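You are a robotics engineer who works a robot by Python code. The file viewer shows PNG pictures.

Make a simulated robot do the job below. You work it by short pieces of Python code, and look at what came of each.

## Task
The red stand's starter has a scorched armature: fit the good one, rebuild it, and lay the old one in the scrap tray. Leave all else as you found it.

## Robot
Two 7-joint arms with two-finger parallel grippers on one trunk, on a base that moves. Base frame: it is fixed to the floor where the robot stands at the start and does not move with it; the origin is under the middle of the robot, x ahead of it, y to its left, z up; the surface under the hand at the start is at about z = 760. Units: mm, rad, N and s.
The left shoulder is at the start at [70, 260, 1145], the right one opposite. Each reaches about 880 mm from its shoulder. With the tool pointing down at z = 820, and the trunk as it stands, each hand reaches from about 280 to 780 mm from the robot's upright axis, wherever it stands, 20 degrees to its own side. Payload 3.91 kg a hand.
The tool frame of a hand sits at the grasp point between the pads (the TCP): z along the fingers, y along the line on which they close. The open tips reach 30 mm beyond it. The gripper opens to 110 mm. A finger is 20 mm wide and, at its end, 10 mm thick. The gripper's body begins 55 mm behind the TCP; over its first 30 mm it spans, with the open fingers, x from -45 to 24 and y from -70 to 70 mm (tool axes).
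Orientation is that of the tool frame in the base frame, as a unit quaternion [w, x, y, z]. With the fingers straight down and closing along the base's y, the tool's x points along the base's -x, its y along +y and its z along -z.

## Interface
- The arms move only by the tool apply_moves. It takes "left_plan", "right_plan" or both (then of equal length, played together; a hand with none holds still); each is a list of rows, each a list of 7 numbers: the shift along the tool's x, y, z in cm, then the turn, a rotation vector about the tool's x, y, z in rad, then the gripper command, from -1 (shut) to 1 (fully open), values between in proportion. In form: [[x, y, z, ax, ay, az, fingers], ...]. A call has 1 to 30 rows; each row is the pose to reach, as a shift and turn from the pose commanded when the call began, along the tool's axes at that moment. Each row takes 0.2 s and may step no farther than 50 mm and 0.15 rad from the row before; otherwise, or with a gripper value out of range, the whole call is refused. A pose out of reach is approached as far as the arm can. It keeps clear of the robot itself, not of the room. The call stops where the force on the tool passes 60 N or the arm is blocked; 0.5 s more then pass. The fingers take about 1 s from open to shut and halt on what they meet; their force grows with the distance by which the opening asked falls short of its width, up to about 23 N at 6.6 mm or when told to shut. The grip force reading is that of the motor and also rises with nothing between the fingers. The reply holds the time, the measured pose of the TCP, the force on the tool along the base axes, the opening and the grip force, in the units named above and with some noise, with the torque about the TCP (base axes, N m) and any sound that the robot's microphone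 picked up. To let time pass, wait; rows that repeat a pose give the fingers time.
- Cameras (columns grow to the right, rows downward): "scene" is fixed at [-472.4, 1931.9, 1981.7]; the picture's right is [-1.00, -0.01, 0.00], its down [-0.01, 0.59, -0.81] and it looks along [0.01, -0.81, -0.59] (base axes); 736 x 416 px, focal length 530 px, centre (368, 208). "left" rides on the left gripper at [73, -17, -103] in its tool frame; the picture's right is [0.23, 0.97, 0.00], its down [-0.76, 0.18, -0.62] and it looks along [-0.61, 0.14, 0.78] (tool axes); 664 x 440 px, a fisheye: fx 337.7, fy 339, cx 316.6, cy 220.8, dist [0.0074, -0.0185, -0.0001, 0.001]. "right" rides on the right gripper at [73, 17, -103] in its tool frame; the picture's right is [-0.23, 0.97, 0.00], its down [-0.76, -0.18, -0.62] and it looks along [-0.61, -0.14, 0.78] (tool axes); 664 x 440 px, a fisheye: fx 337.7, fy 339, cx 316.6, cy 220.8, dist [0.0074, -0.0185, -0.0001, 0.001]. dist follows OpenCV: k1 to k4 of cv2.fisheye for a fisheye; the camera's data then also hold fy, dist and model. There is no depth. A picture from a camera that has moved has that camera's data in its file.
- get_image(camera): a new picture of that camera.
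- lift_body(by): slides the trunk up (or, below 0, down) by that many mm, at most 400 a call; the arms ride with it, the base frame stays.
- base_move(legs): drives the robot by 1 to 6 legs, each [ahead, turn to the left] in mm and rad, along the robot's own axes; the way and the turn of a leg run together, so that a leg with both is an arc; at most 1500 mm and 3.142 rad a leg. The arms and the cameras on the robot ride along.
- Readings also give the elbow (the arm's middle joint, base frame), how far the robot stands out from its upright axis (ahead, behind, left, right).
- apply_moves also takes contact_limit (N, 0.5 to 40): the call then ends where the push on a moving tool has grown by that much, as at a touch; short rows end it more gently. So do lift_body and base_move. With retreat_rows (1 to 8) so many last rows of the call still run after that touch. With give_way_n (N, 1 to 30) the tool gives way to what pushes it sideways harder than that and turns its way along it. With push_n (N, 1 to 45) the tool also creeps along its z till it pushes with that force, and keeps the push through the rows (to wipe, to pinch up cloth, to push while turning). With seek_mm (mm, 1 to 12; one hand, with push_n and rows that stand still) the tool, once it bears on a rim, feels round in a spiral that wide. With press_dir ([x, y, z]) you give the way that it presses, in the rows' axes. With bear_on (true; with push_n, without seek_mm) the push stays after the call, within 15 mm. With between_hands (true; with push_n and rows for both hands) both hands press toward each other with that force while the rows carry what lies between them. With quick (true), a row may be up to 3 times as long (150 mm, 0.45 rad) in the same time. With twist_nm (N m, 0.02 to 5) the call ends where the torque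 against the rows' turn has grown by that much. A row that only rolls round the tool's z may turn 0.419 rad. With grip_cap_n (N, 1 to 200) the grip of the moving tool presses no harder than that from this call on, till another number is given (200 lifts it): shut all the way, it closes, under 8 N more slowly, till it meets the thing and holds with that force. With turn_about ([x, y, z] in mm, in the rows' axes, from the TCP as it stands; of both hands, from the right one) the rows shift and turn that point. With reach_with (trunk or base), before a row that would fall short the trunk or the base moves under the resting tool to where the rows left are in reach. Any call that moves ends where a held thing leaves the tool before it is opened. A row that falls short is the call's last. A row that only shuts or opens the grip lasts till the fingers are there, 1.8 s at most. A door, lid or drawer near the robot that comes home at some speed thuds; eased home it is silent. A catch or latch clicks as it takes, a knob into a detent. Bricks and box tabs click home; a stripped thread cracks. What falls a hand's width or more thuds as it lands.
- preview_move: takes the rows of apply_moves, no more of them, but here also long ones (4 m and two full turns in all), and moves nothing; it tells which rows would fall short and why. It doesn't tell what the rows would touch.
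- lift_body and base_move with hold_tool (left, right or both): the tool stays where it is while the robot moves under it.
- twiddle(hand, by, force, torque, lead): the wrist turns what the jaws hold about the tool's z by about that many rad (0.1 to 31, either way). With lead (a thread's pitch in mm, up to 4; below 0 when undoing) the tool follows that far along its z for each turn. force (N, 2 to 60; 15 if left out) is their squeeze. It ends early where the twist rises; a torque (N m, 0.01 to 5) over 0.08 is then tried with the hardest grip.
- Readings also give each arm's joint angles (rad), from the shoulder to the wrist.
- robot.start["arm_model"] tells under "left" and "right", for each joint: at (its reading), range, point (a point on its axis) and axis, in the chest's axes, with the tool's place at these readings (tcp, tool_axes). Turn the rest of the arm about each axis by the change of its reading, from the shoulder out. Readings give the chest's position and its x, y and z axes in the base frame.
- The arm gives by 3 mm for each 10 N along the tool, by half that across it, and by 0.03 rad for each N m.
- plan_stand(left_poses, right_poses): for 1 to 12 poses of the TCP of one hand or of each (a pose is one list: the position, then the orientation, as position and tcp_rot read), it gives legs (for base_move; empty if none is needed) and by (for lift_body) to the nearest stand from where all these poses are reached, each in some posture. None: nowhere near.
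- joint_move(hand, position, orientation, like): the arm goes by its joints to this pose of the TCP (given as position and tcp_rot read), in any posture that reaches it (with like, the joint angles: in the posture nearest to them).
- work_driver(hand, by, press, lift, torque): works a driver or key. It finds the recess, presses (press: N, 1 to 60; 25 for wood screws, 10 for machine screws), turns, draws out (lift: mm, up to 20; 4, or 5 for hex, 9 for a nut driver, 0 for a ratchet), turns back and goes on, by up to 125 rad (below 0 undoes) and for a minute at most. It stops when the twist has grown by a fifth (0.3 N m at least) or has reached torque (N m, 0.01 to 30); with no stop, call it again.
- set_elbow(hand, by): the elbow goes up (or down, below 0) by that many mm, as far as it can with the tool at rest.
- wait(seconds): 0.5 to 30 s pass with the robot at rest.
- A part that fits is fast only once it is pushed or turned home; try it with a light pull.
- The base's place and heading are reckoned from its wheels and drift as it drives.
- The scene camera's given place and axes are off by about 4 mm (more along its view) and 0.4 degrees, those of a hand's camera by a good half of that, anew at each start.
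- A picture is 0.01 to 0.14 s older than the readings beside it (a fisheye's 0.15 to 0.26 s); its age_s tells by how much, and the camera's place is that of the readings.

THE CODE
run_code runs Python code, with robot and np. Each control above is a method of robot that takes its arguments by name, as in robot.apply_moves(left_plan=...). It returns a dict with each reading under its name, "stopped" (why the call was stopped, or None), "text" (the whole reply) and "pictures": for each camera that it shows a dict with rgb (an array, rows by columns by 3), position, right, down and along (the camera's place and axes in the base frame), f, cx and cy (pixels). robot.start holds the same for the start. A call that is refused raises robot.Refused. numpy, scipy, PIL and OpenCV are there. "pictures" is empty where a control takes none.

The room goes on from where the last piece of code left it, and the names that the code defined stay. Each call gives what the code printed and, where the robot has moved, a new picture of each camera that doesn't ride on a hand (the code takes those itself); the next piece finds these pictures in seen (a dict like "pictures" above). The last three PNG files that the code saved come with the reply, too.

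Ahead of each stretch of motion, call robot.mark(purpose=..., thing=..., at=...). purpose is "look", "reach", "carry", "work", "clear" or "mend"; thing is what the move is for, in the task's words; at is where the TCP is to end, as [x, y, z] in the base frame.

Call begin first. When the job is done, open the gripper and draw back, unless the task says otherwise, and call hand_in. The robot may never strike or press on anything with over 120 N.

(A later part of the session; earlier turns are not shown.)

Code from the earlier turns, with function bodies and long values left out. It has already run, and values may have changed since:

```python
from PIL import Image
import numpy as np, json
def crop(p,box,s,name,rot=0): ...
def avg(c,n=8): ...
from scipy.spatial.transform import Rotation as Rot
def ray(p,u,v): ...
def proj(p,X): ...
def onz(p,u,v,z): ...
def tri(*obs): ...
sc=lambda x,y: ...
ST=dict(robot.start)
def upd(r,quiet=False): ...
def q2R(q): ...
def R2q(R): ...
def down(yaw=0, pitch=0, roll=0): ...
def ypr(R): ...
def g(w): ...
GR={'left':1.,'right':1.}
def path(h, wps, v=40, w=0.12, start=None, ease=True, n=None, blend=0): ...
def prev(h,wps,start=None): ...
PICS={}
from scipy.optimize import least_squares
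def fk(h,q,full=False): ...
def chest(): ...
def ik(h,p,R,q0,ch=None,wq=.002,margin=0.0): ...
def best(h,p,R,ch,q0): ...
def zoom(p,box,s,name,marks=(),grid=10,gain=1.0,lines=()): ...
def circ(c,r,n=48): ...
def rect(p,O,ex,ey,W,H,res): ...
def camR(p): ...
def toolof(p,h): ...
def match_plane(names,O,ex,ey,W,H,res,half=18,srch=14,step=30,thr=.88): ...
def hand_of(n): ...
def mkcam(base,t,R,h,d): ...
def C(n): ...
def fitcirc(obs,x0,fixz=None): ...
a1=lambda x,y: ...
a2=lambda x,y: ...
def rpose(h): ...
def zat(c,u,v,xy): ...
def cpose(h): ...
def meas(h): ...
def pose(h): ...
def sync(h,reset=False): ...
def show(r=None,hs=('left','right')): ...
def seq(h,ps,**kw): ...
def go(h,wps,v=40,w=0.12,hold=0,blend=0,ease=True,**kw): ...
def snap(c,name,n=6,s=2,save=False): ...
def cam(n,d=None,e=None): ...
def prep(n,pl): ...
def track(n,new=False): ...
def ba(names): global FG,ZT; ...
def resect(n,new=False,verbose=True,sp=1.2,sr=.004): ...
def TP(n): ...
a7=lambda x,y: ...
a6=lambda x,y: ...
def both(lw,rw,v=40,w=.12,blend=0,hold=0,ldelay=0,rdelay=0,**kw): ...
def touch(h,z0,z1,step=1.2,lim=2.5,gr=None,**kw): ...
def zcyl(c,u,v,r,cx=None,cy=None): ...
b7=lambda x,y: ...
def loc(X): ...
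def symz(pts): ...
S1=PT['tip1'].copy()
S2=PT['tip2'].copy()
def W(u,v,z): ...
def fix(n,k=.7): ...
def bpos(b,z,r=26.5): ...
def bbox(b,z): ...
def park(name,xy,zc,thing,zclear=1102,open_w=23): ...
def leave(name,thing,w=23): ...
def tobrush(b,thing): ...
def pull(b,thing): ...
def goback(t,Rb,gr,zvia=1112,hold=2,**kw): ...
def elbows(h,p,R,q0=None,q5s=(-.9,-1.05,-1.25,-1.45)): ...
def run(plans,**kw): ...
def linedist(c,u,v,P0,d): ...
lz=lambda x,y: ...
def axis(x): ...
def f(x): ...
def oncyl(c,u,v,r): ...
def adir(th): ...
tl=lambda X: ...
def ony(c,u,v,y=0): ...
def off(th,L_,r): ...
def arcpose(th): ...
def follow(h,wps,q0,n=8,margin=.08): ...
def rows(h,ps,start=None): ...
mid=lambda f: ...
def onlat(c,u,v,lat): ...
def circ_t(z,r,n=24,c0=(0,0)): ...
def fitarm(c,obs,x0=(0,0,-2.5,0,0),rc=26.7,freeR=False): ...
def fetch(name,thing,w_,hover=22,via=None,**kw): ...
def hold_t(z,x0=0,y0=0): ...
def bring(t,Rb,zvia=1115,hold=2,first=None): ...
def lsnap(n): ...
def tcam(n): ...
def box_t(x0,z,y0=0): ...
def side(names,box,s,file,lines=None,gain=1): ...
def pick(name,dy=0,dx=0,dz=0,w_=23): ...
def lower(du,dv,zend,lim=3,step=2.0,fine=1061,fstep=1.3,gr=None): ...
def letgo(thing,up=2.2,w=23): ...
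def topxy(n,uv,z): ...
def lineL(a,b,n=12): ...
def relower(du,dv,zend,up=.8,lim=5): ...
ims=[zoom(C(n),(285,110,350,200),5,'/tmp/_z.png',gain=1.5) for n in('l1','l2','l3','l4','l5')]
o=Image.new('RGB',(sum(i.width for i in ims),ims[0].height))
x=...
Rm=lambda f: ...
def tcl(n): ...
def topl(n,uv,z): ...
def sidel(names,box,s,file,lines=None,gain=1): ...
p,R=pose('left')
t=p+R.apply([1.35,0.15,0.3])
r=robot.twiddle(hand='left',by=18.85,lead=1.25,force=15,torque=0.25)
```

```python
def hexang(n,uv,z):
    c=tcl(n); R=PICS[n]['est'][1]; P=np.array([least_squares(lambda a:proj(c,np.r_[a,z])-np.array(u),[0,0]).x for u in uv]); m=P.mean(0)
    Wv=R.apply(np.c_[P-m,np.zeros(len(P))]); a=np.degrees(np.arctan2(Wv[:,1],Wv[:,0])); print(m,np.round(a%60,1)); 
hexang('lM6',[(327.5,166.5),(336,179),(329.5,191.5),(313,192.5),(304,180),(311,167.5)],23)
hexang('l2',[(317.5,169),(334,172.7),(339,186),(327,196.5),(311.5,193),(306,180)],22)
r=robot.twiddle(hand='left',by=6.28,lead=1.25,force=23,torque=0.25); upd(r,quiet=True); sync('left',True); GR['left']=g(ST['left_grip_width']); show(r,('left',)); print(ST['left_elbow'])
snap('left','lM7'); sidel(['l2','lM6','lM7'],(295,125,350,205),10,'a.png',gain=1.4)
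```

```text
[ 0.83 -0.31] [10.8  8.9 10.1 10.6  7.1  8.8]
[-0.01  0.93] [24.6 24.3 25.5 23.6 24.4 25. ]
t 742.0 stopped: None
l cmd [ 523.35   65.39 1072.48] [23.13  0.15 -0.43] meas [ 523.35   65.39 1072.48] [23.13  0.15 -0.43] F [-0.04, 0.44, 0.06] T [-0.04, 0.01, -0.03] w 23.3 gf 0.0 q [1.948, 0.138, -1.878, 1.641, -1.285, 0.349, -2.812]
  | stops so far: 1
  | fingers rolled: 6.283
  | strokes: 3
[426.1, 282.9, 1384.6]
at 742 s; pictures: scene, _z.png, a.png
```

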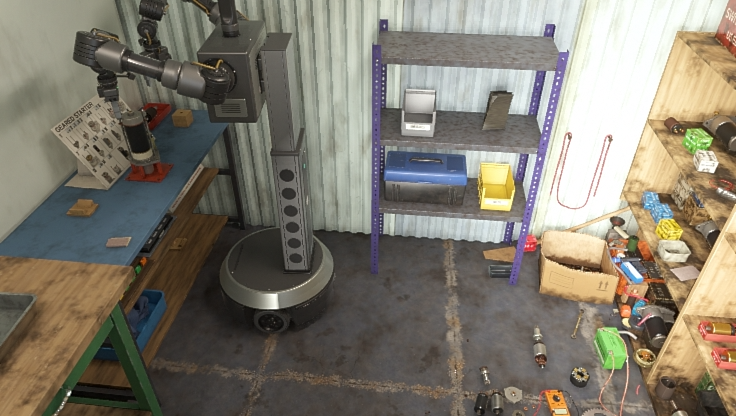

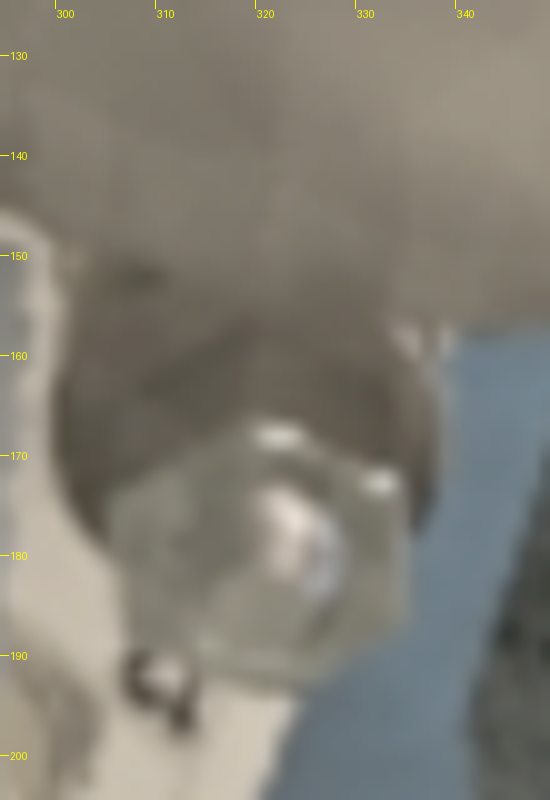

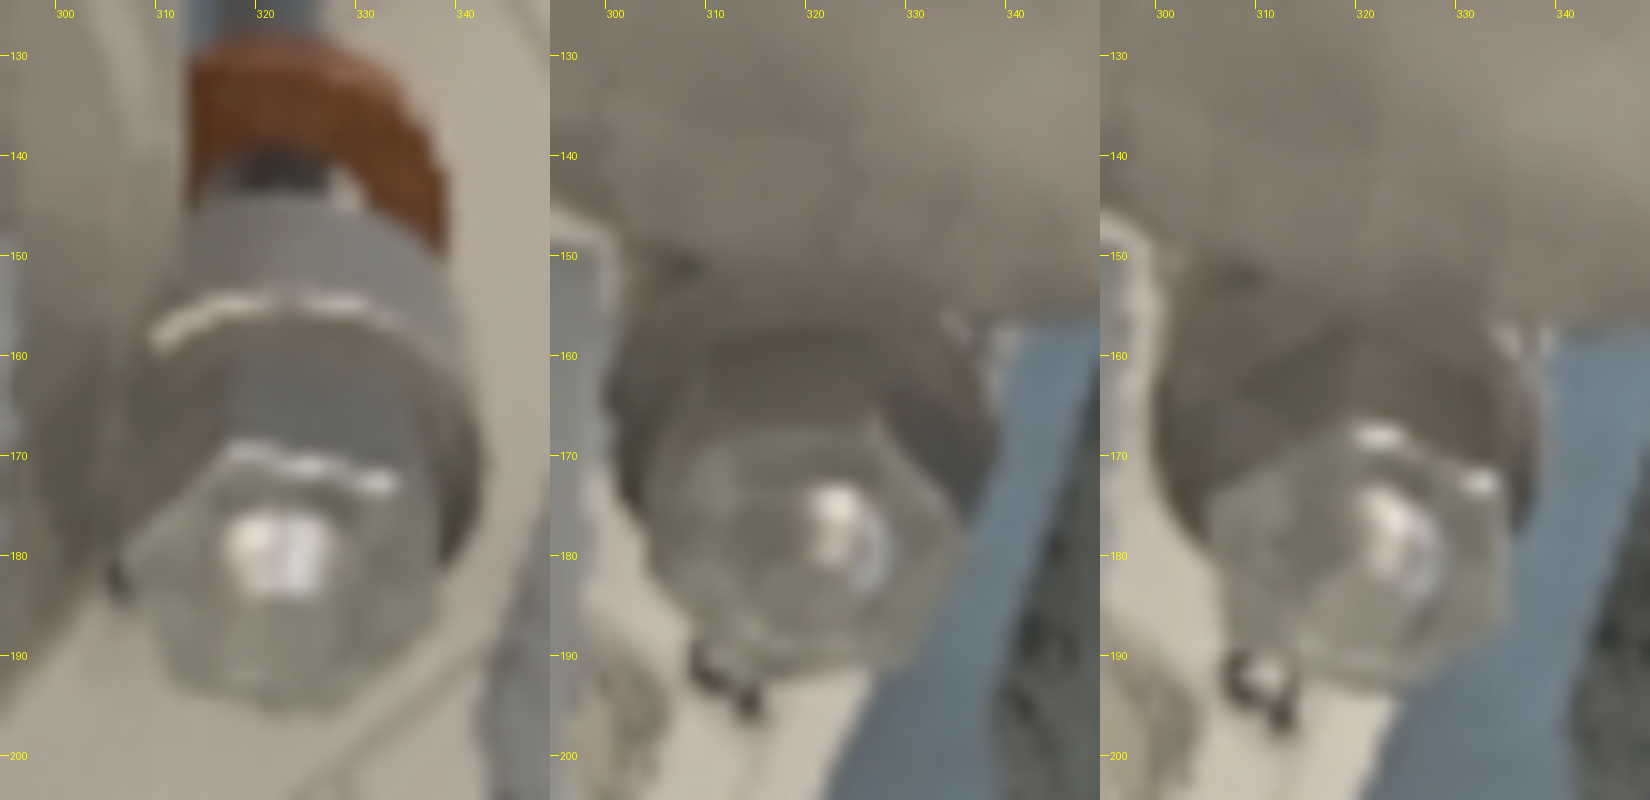

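```python
snap('left','lM7b',n=24)
hexang('lM7',[(320,166.5),(334.5,173),(335.5,187),(322,194),(307,189),(305.5,173.5)],23)
def hi(n,box=(298,150,344,200),s=16):
    a=PICS[n]['rgb'].astype(float)[box[1]:box[3],box[0]:box[2]].mean(2); lo,h_=np.percentile(a,[2,93]); a=np.clip((a-lo)/(h_-lo),0,1)*255
    im=Image.fromarray(a.astype(np.uint8)).resize((a.shape[1]*s,a.shape[0]*s),Image.BICUBIC).convert('RGB'); d=ImageDraw.Draw(im)
    for v in range(box[1],box[3],5): y=(v-box[1]+.5)*s; d.line([(0,y),(8,y)],fill='yellow'); d.text((10,y-5),str(v),fill='yellow')
    for u in range(300,box[2],10): x=(u-box[0]+.5)*s; d.line([(x,0),(x,8)],fill='yellow'); d.text((x,10),str(u),fill='yellow')
    return im
ims=[hi(n,s=13) for n in('l2','lM6','lM7b')]; o=Image.new('RGB',(sum(i.width for i in ims),ims[0].height)); x=0
for im in ims: o.paste(im,(x,0)); x+=im.width
o.save('a.png')
print(ypr(meas('left')[1]))
```

```text
[0.4  0.06] [39.1 39.6 39.7 41.1 41.7 37.3]
Traceback (most recent call last):
  File "code140", line 9, in <module>
    ims=[hi(n,s=13) for n in('l2','lM6','lM7b')]; o=Image.new('RGB',(sum(i.width for i in ims),ims[0].height)); x=0
         ~~^^^^^^^^
  File "code140", line 5, in hi
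    im=Image.fromarray(a.astype(np.uint8)).resize((a.shape[1]*s,a.shape[0]*s),Image.BICUBIC).convert('RGB'); d=ImageDraw.Draw(im)
                                                                                                               ^^^^^^^^^
NameError: name 'ImageDraw' is not defined
at 742 s; pictures: none, as the robot has not moved
```

```python
from PIL import ImageDraw
ims=[hi(n,s=13) for n in('l2','lM6','lM7b')]; o=Image.new('RGB',(sum(i.width for i in ims),ims[0].height)); x=0
for im in ims: o.paste(im,(x,0)); x+=im.width
o.save('a.png')
print(ypr(meas('left')[1]))
p_=snap('right','rV',n=8); crop(PICS['rV'],(0,0,664,440),2,'b.png'); print(proj(C('rV'),S2),proj(C('rV'),S1))
```

```text
[23.13  0.15 -0.43]
[ 46.69 214.71] [133.08 250.08]
at 742 s; pictures: a.png, b.png
```

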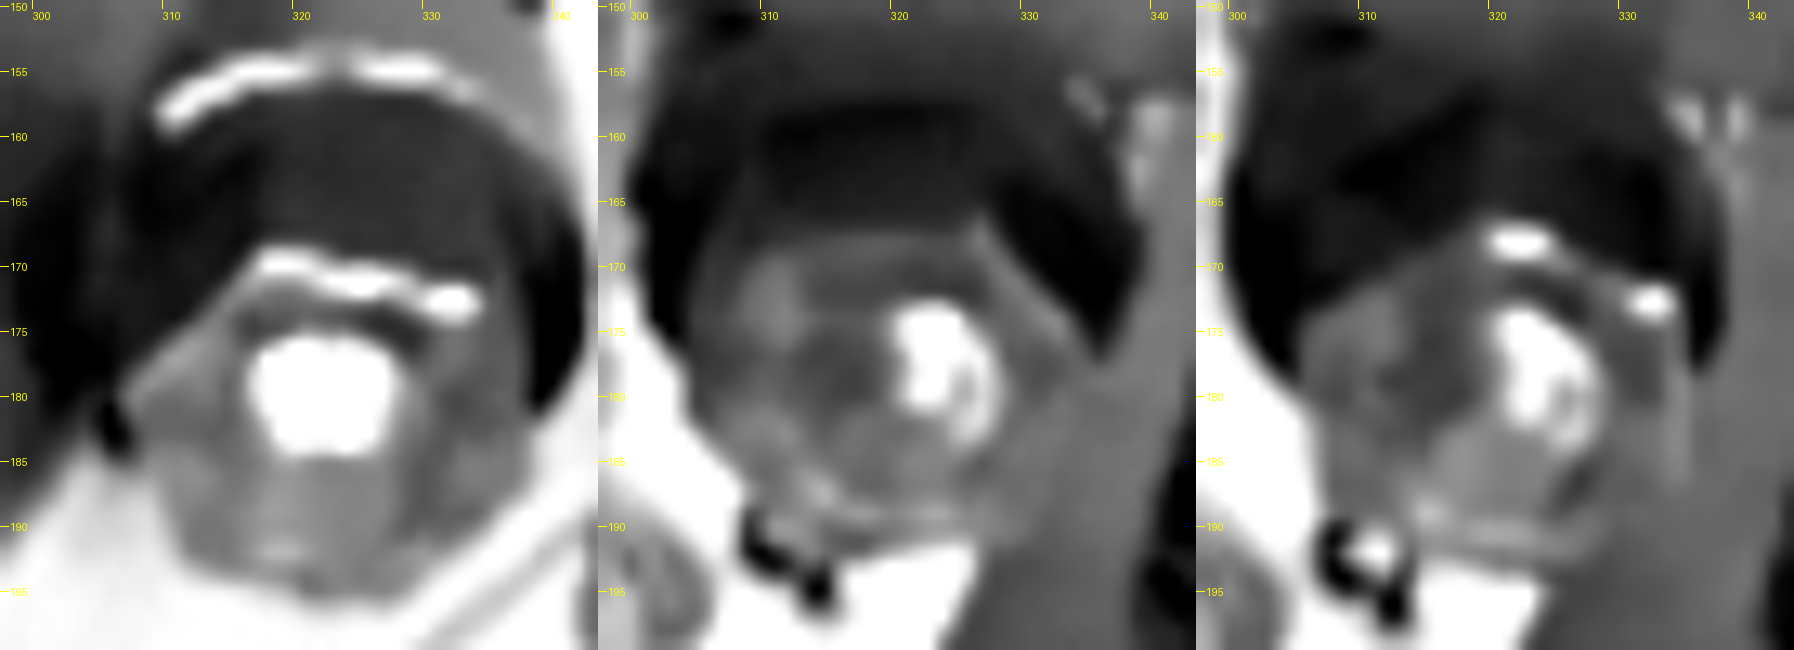

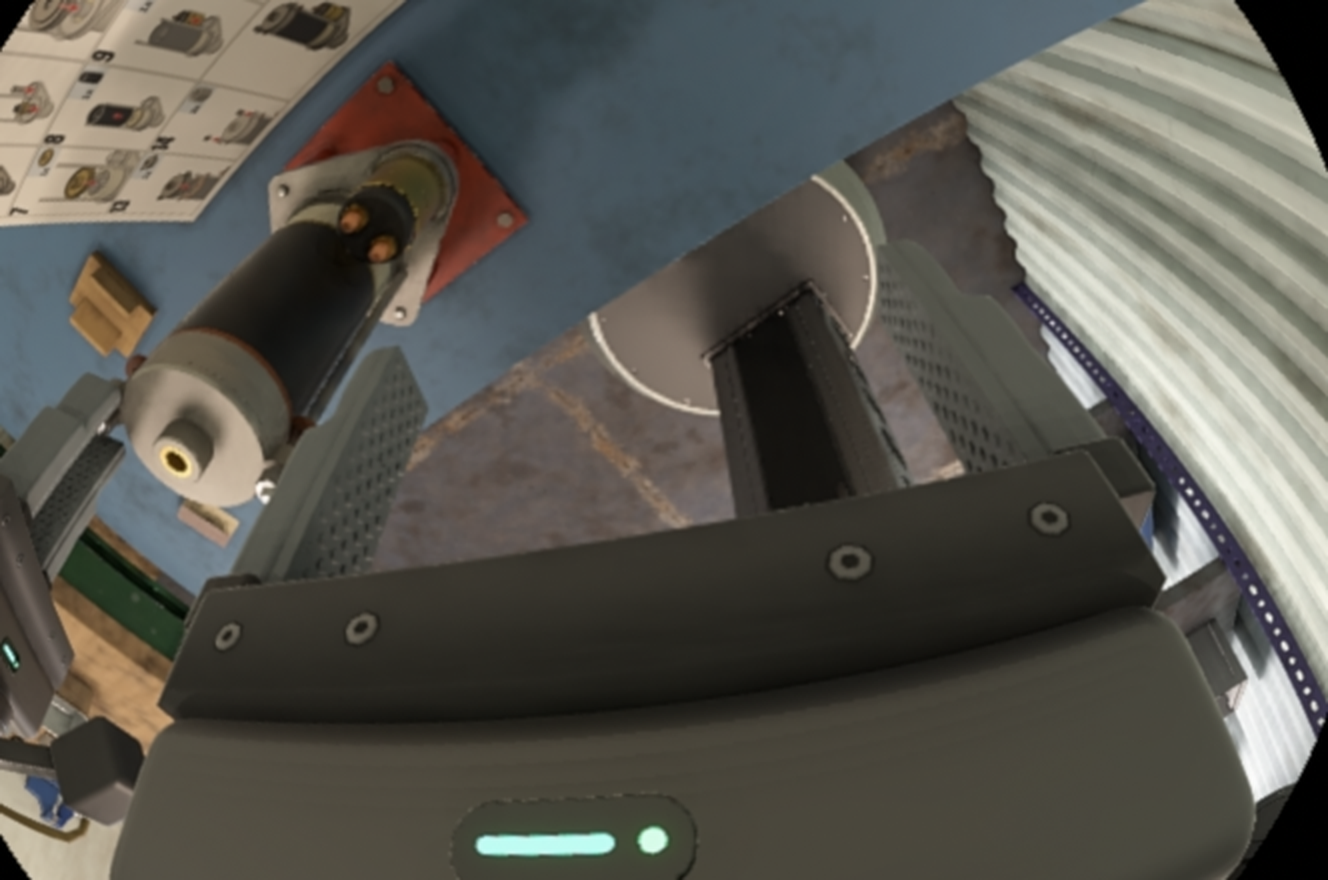

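```python
p,R=pose('left'); Rz=lambda a:R*Rot.from_rotvec([0,0,a])
a0=-np.radians(69.7-23.1)
r=seq('left',[(p,Rz(a0*f),g(w)) for f,w in((.25,23),(.65,22),(1,20))]+[(p,Rz(a0),-1)]*2,adapt=False,quiet=True); show(r,('left',))
snap('left','lM8')
p,R=pose('left')
r=seq('left',[(p,R*Rot.from_rotvec([0,0,a]),-1) for a in np.arange(.04,.81,.04)],twist_nm=0.16,adapt=False,quiet=True); show(r,('left',))
snap('left','lM9'); sidel(['lM8','lM9'],(295,135,350,205),12,'a.png',gain=1.5)
```

```text
t 743.7 stopped: None
l cmd [ 523.35   65.39 1072.48] [69.73 -0.21 -0.41] meas [ 522.34   64.6  1071.95] [69.98 -0.1  -0.48] F [0.86, -0.09, 0.19] T [0.01, -0.03, 0.03] w 12.1 gf 22.9 q [1.995, 0.122, -1.957, 1.656, -1.201, 0.384, -1.967]
  | left joints allow a turn about the tool's z of: [1.222, -5.061]
  | stops so far: 1
t 744.8 stopped: stopped in row 3 (left hand): the torque grew by the amount asked; the commanded pose is now the measured one
l cmd [ 522.54   64.6  1071.53] [66.64 -0.13 -0.37] meas [ 522.54   64.6  1071.53] [66.64 -0.13 -0.37] F [0.0, 0.3, 0.3] T [0.04, -0.03, 0.04] w 12.2 gf 23.0 q [1.998, 0.12, -1.963, 1.655, -1.194, 0.387, -2.025]
  | left joints allow a turn about the tool's z of: [1.047, -5.061]
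  | stops so far: 1
  | stopped in row 3 (left hand): the torque grew by the amount asked; the commanded pose is now the measured one
at 745 s; pictures: scene, _z.png, a.png
```

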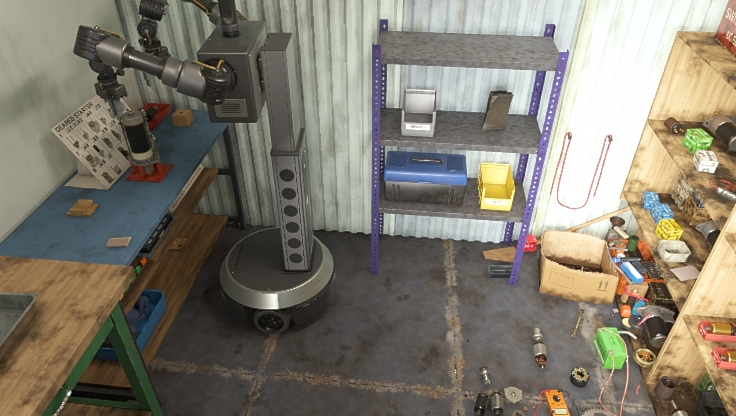

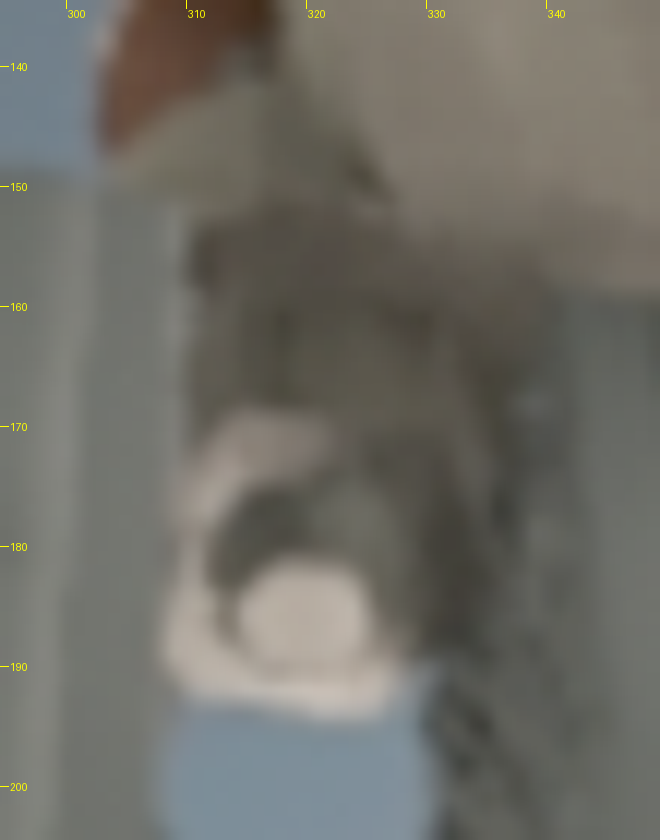

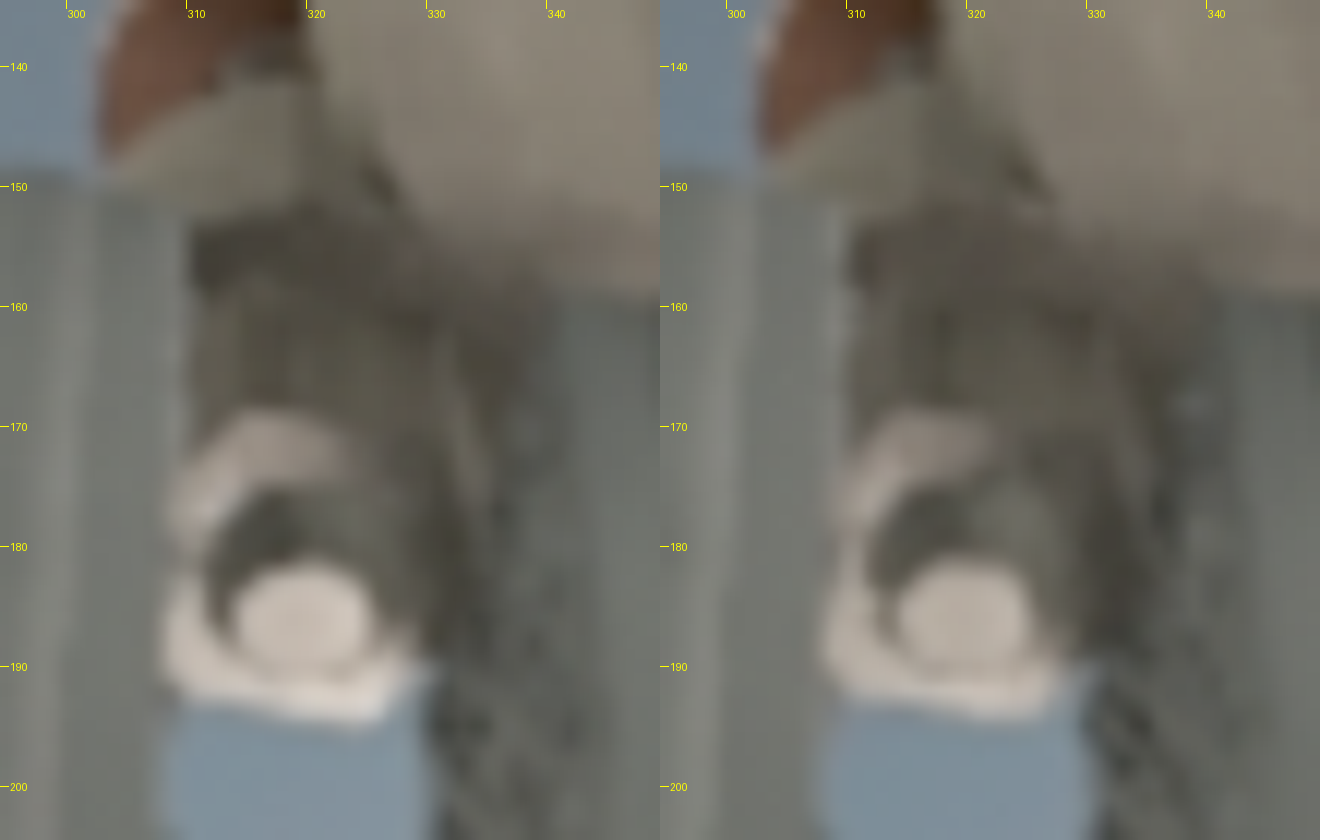

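```python
p,R=pose('left'); tl=np.array([470,230,1140.]); robot.mark(purpose='clear',thing='second nut',at=list(tl))
Rr=down(66.6)
ps=[(p,R,g(22)),(p,R,g(22))]
GR0=GR['left']; GR['left']=g(22)
ps+=path('left',[(p+[0,0,20],R,g(23)),(p+[0,4,42],Rr,g(30)),((p[0]-15,p[1]+60,1130),Rr,g(70)),(tl,Rr,1)],blend=.5); ps+=[ps[-1]]
GR['left']=GR0
r=run({'left':ps})
snap('right','rV2',n=12); crop(PICS['rV2'],(20,20,290,280),5,'b.png')
s_=snap('scene','sEnd',n=8)
a=Image.fromarray(robot.start['pictures']['scene']['rgb']).crop((0,60,260,300)).resize((910,840),Image.LANCZOS); b_=Image.fromarray(s_['rgb'].astype(np.uint8)).crop((0,60,260,300)).resize((910,840),Image.LANCZOS)
o=Image.new('RGB',(1820,840)); o.paste(a,(0,0)); o.paste(b_,(910,0)); o.save('a.png')
```

```text
t 747.4 stopped: None
l cmd [ 470.3   230.91 1140.09] [66.59  0.01 -0.08] meas [ 470.6   231.82 1140.18] [66.59  0.02 -0.17] F [0.2, -0.1, 0.4] T [0.03, 0.02, 0.02] w 110.0 gf 0.0 q [2.243, 0.555, -2.028, 2.033, -1.248, 0.466, -2.128]
  | left joints allow a turn about the tool's z of: [0.873, -5.061]
  | stops so far: 1
at 747 s; pictures: scene, b.png, a.png
```

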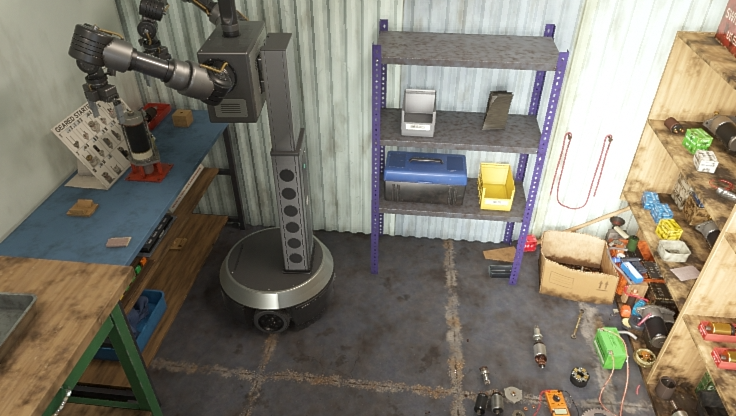

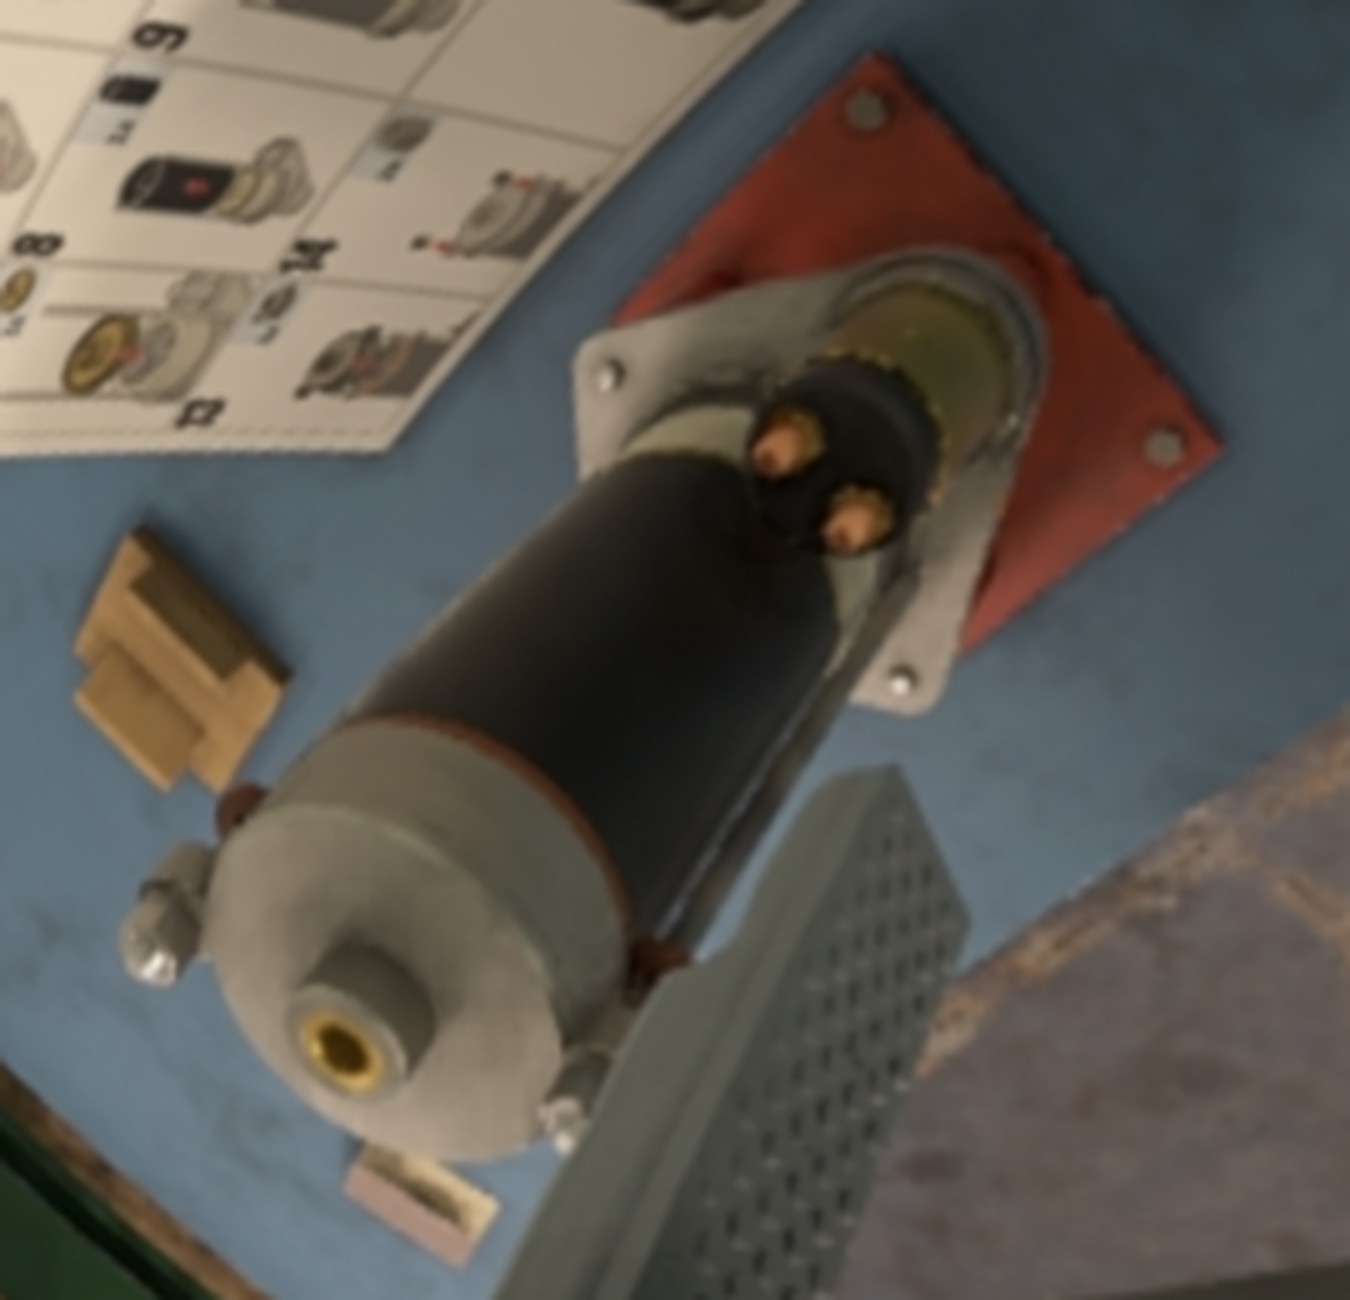

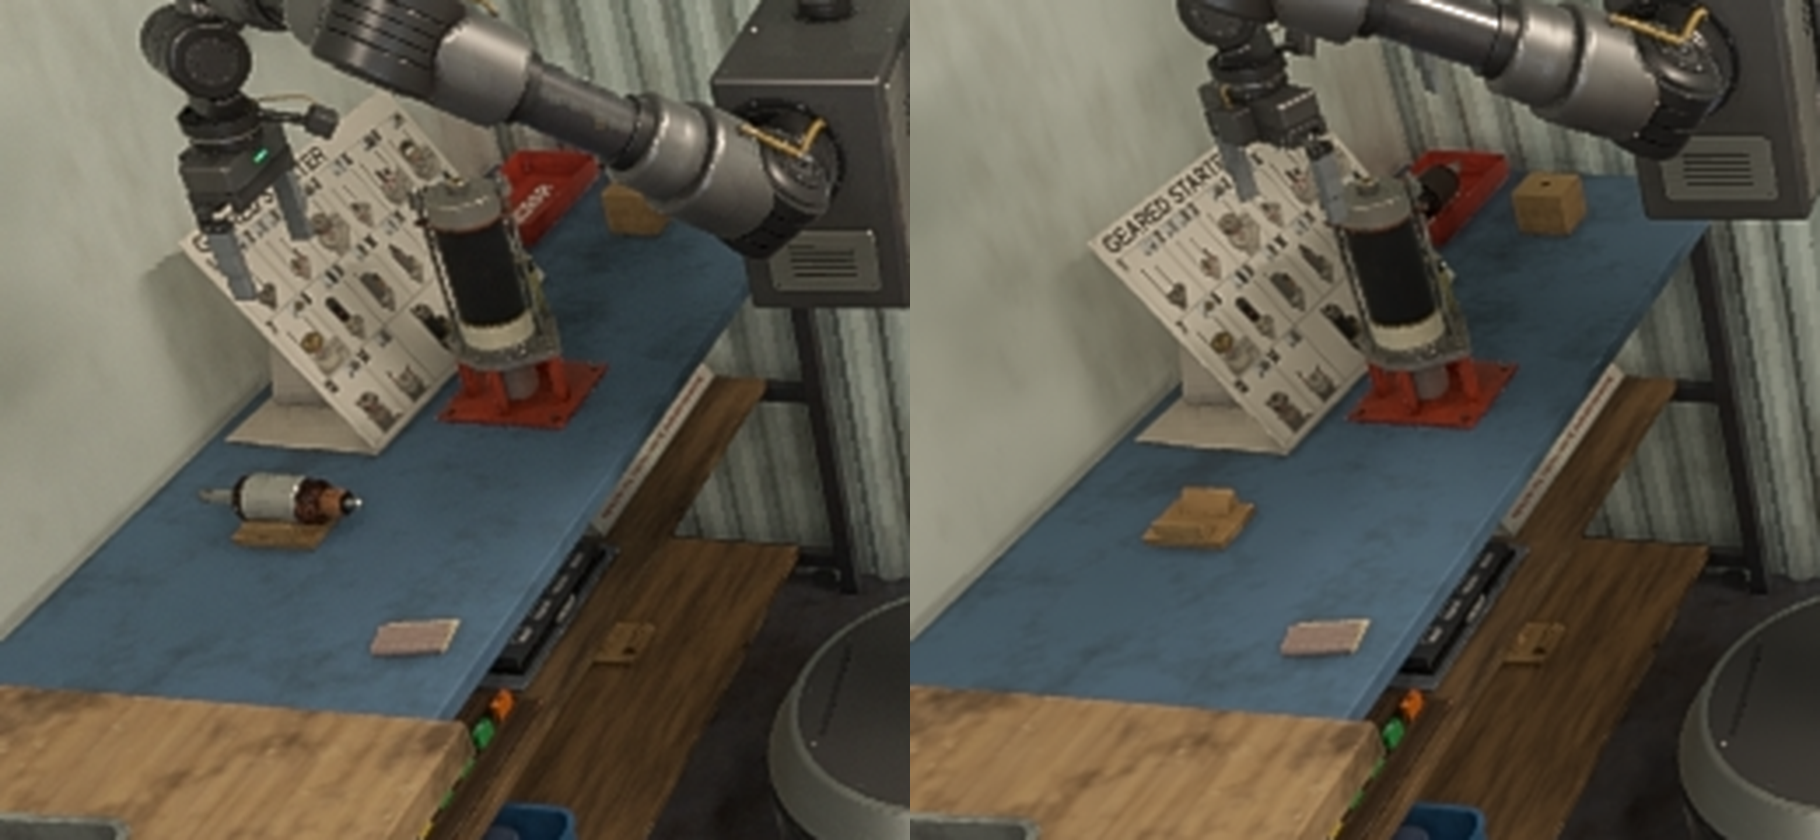

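```python
s_=snap('scene','sEnd',n=16); A0=robot.start['pictures']['scene']['rgb'].astype(float); A1=s_['rgb'].astype(float)
from scipy.ndimage import gaussian_filter
k=A0.mean((0,1))/A1.mean((0,1)); D=np.abs(gaussian_filter((A1*k-A0),(1,1,0))).max(2)
Image.fromarray(np.clip(D*5,0,255).astype(np.uint8)).resize((1472,832)).save('a.png')
crop(A1.astype(np.uint8),(125,90,205,140),14,'b.png')
print(ST['left_grip_width'],ST['right_grip_width'],ST['left_position'],ST['right_position'])
```

```text
110.0 109.8 [469.9, 231.3, 1140.2] [414.6, -150.0, 1125.3]
at 747 s; pictures: a.png, b.png
```

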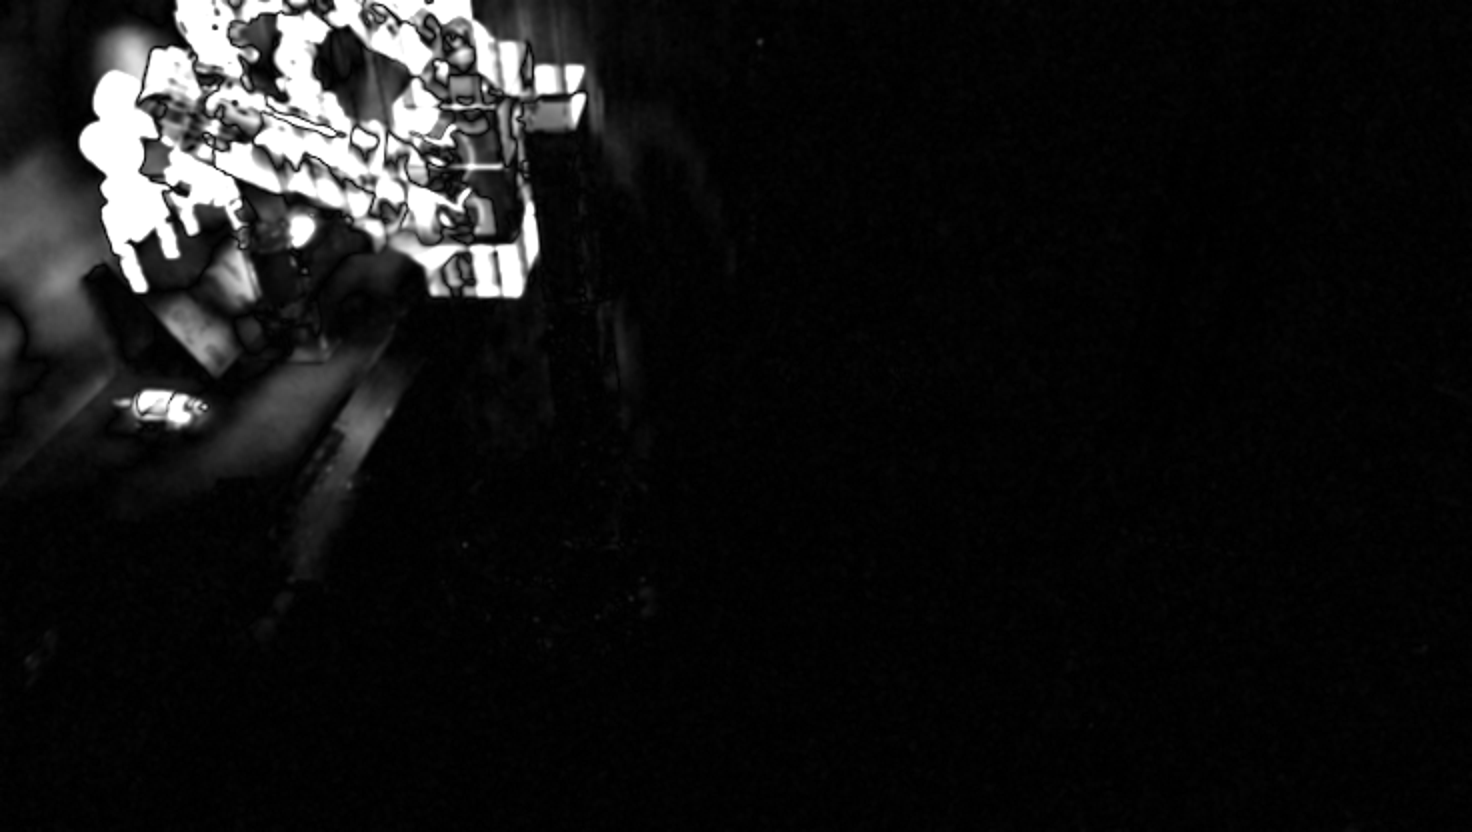

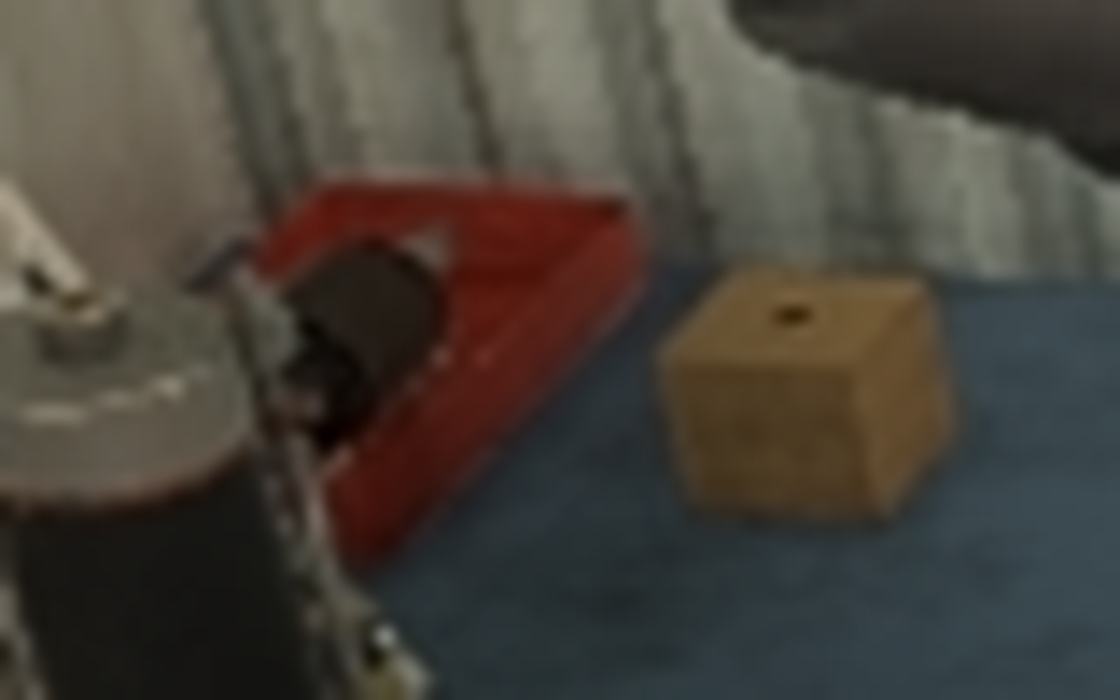

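Request:
hand_in()

```text
Handed in.
```

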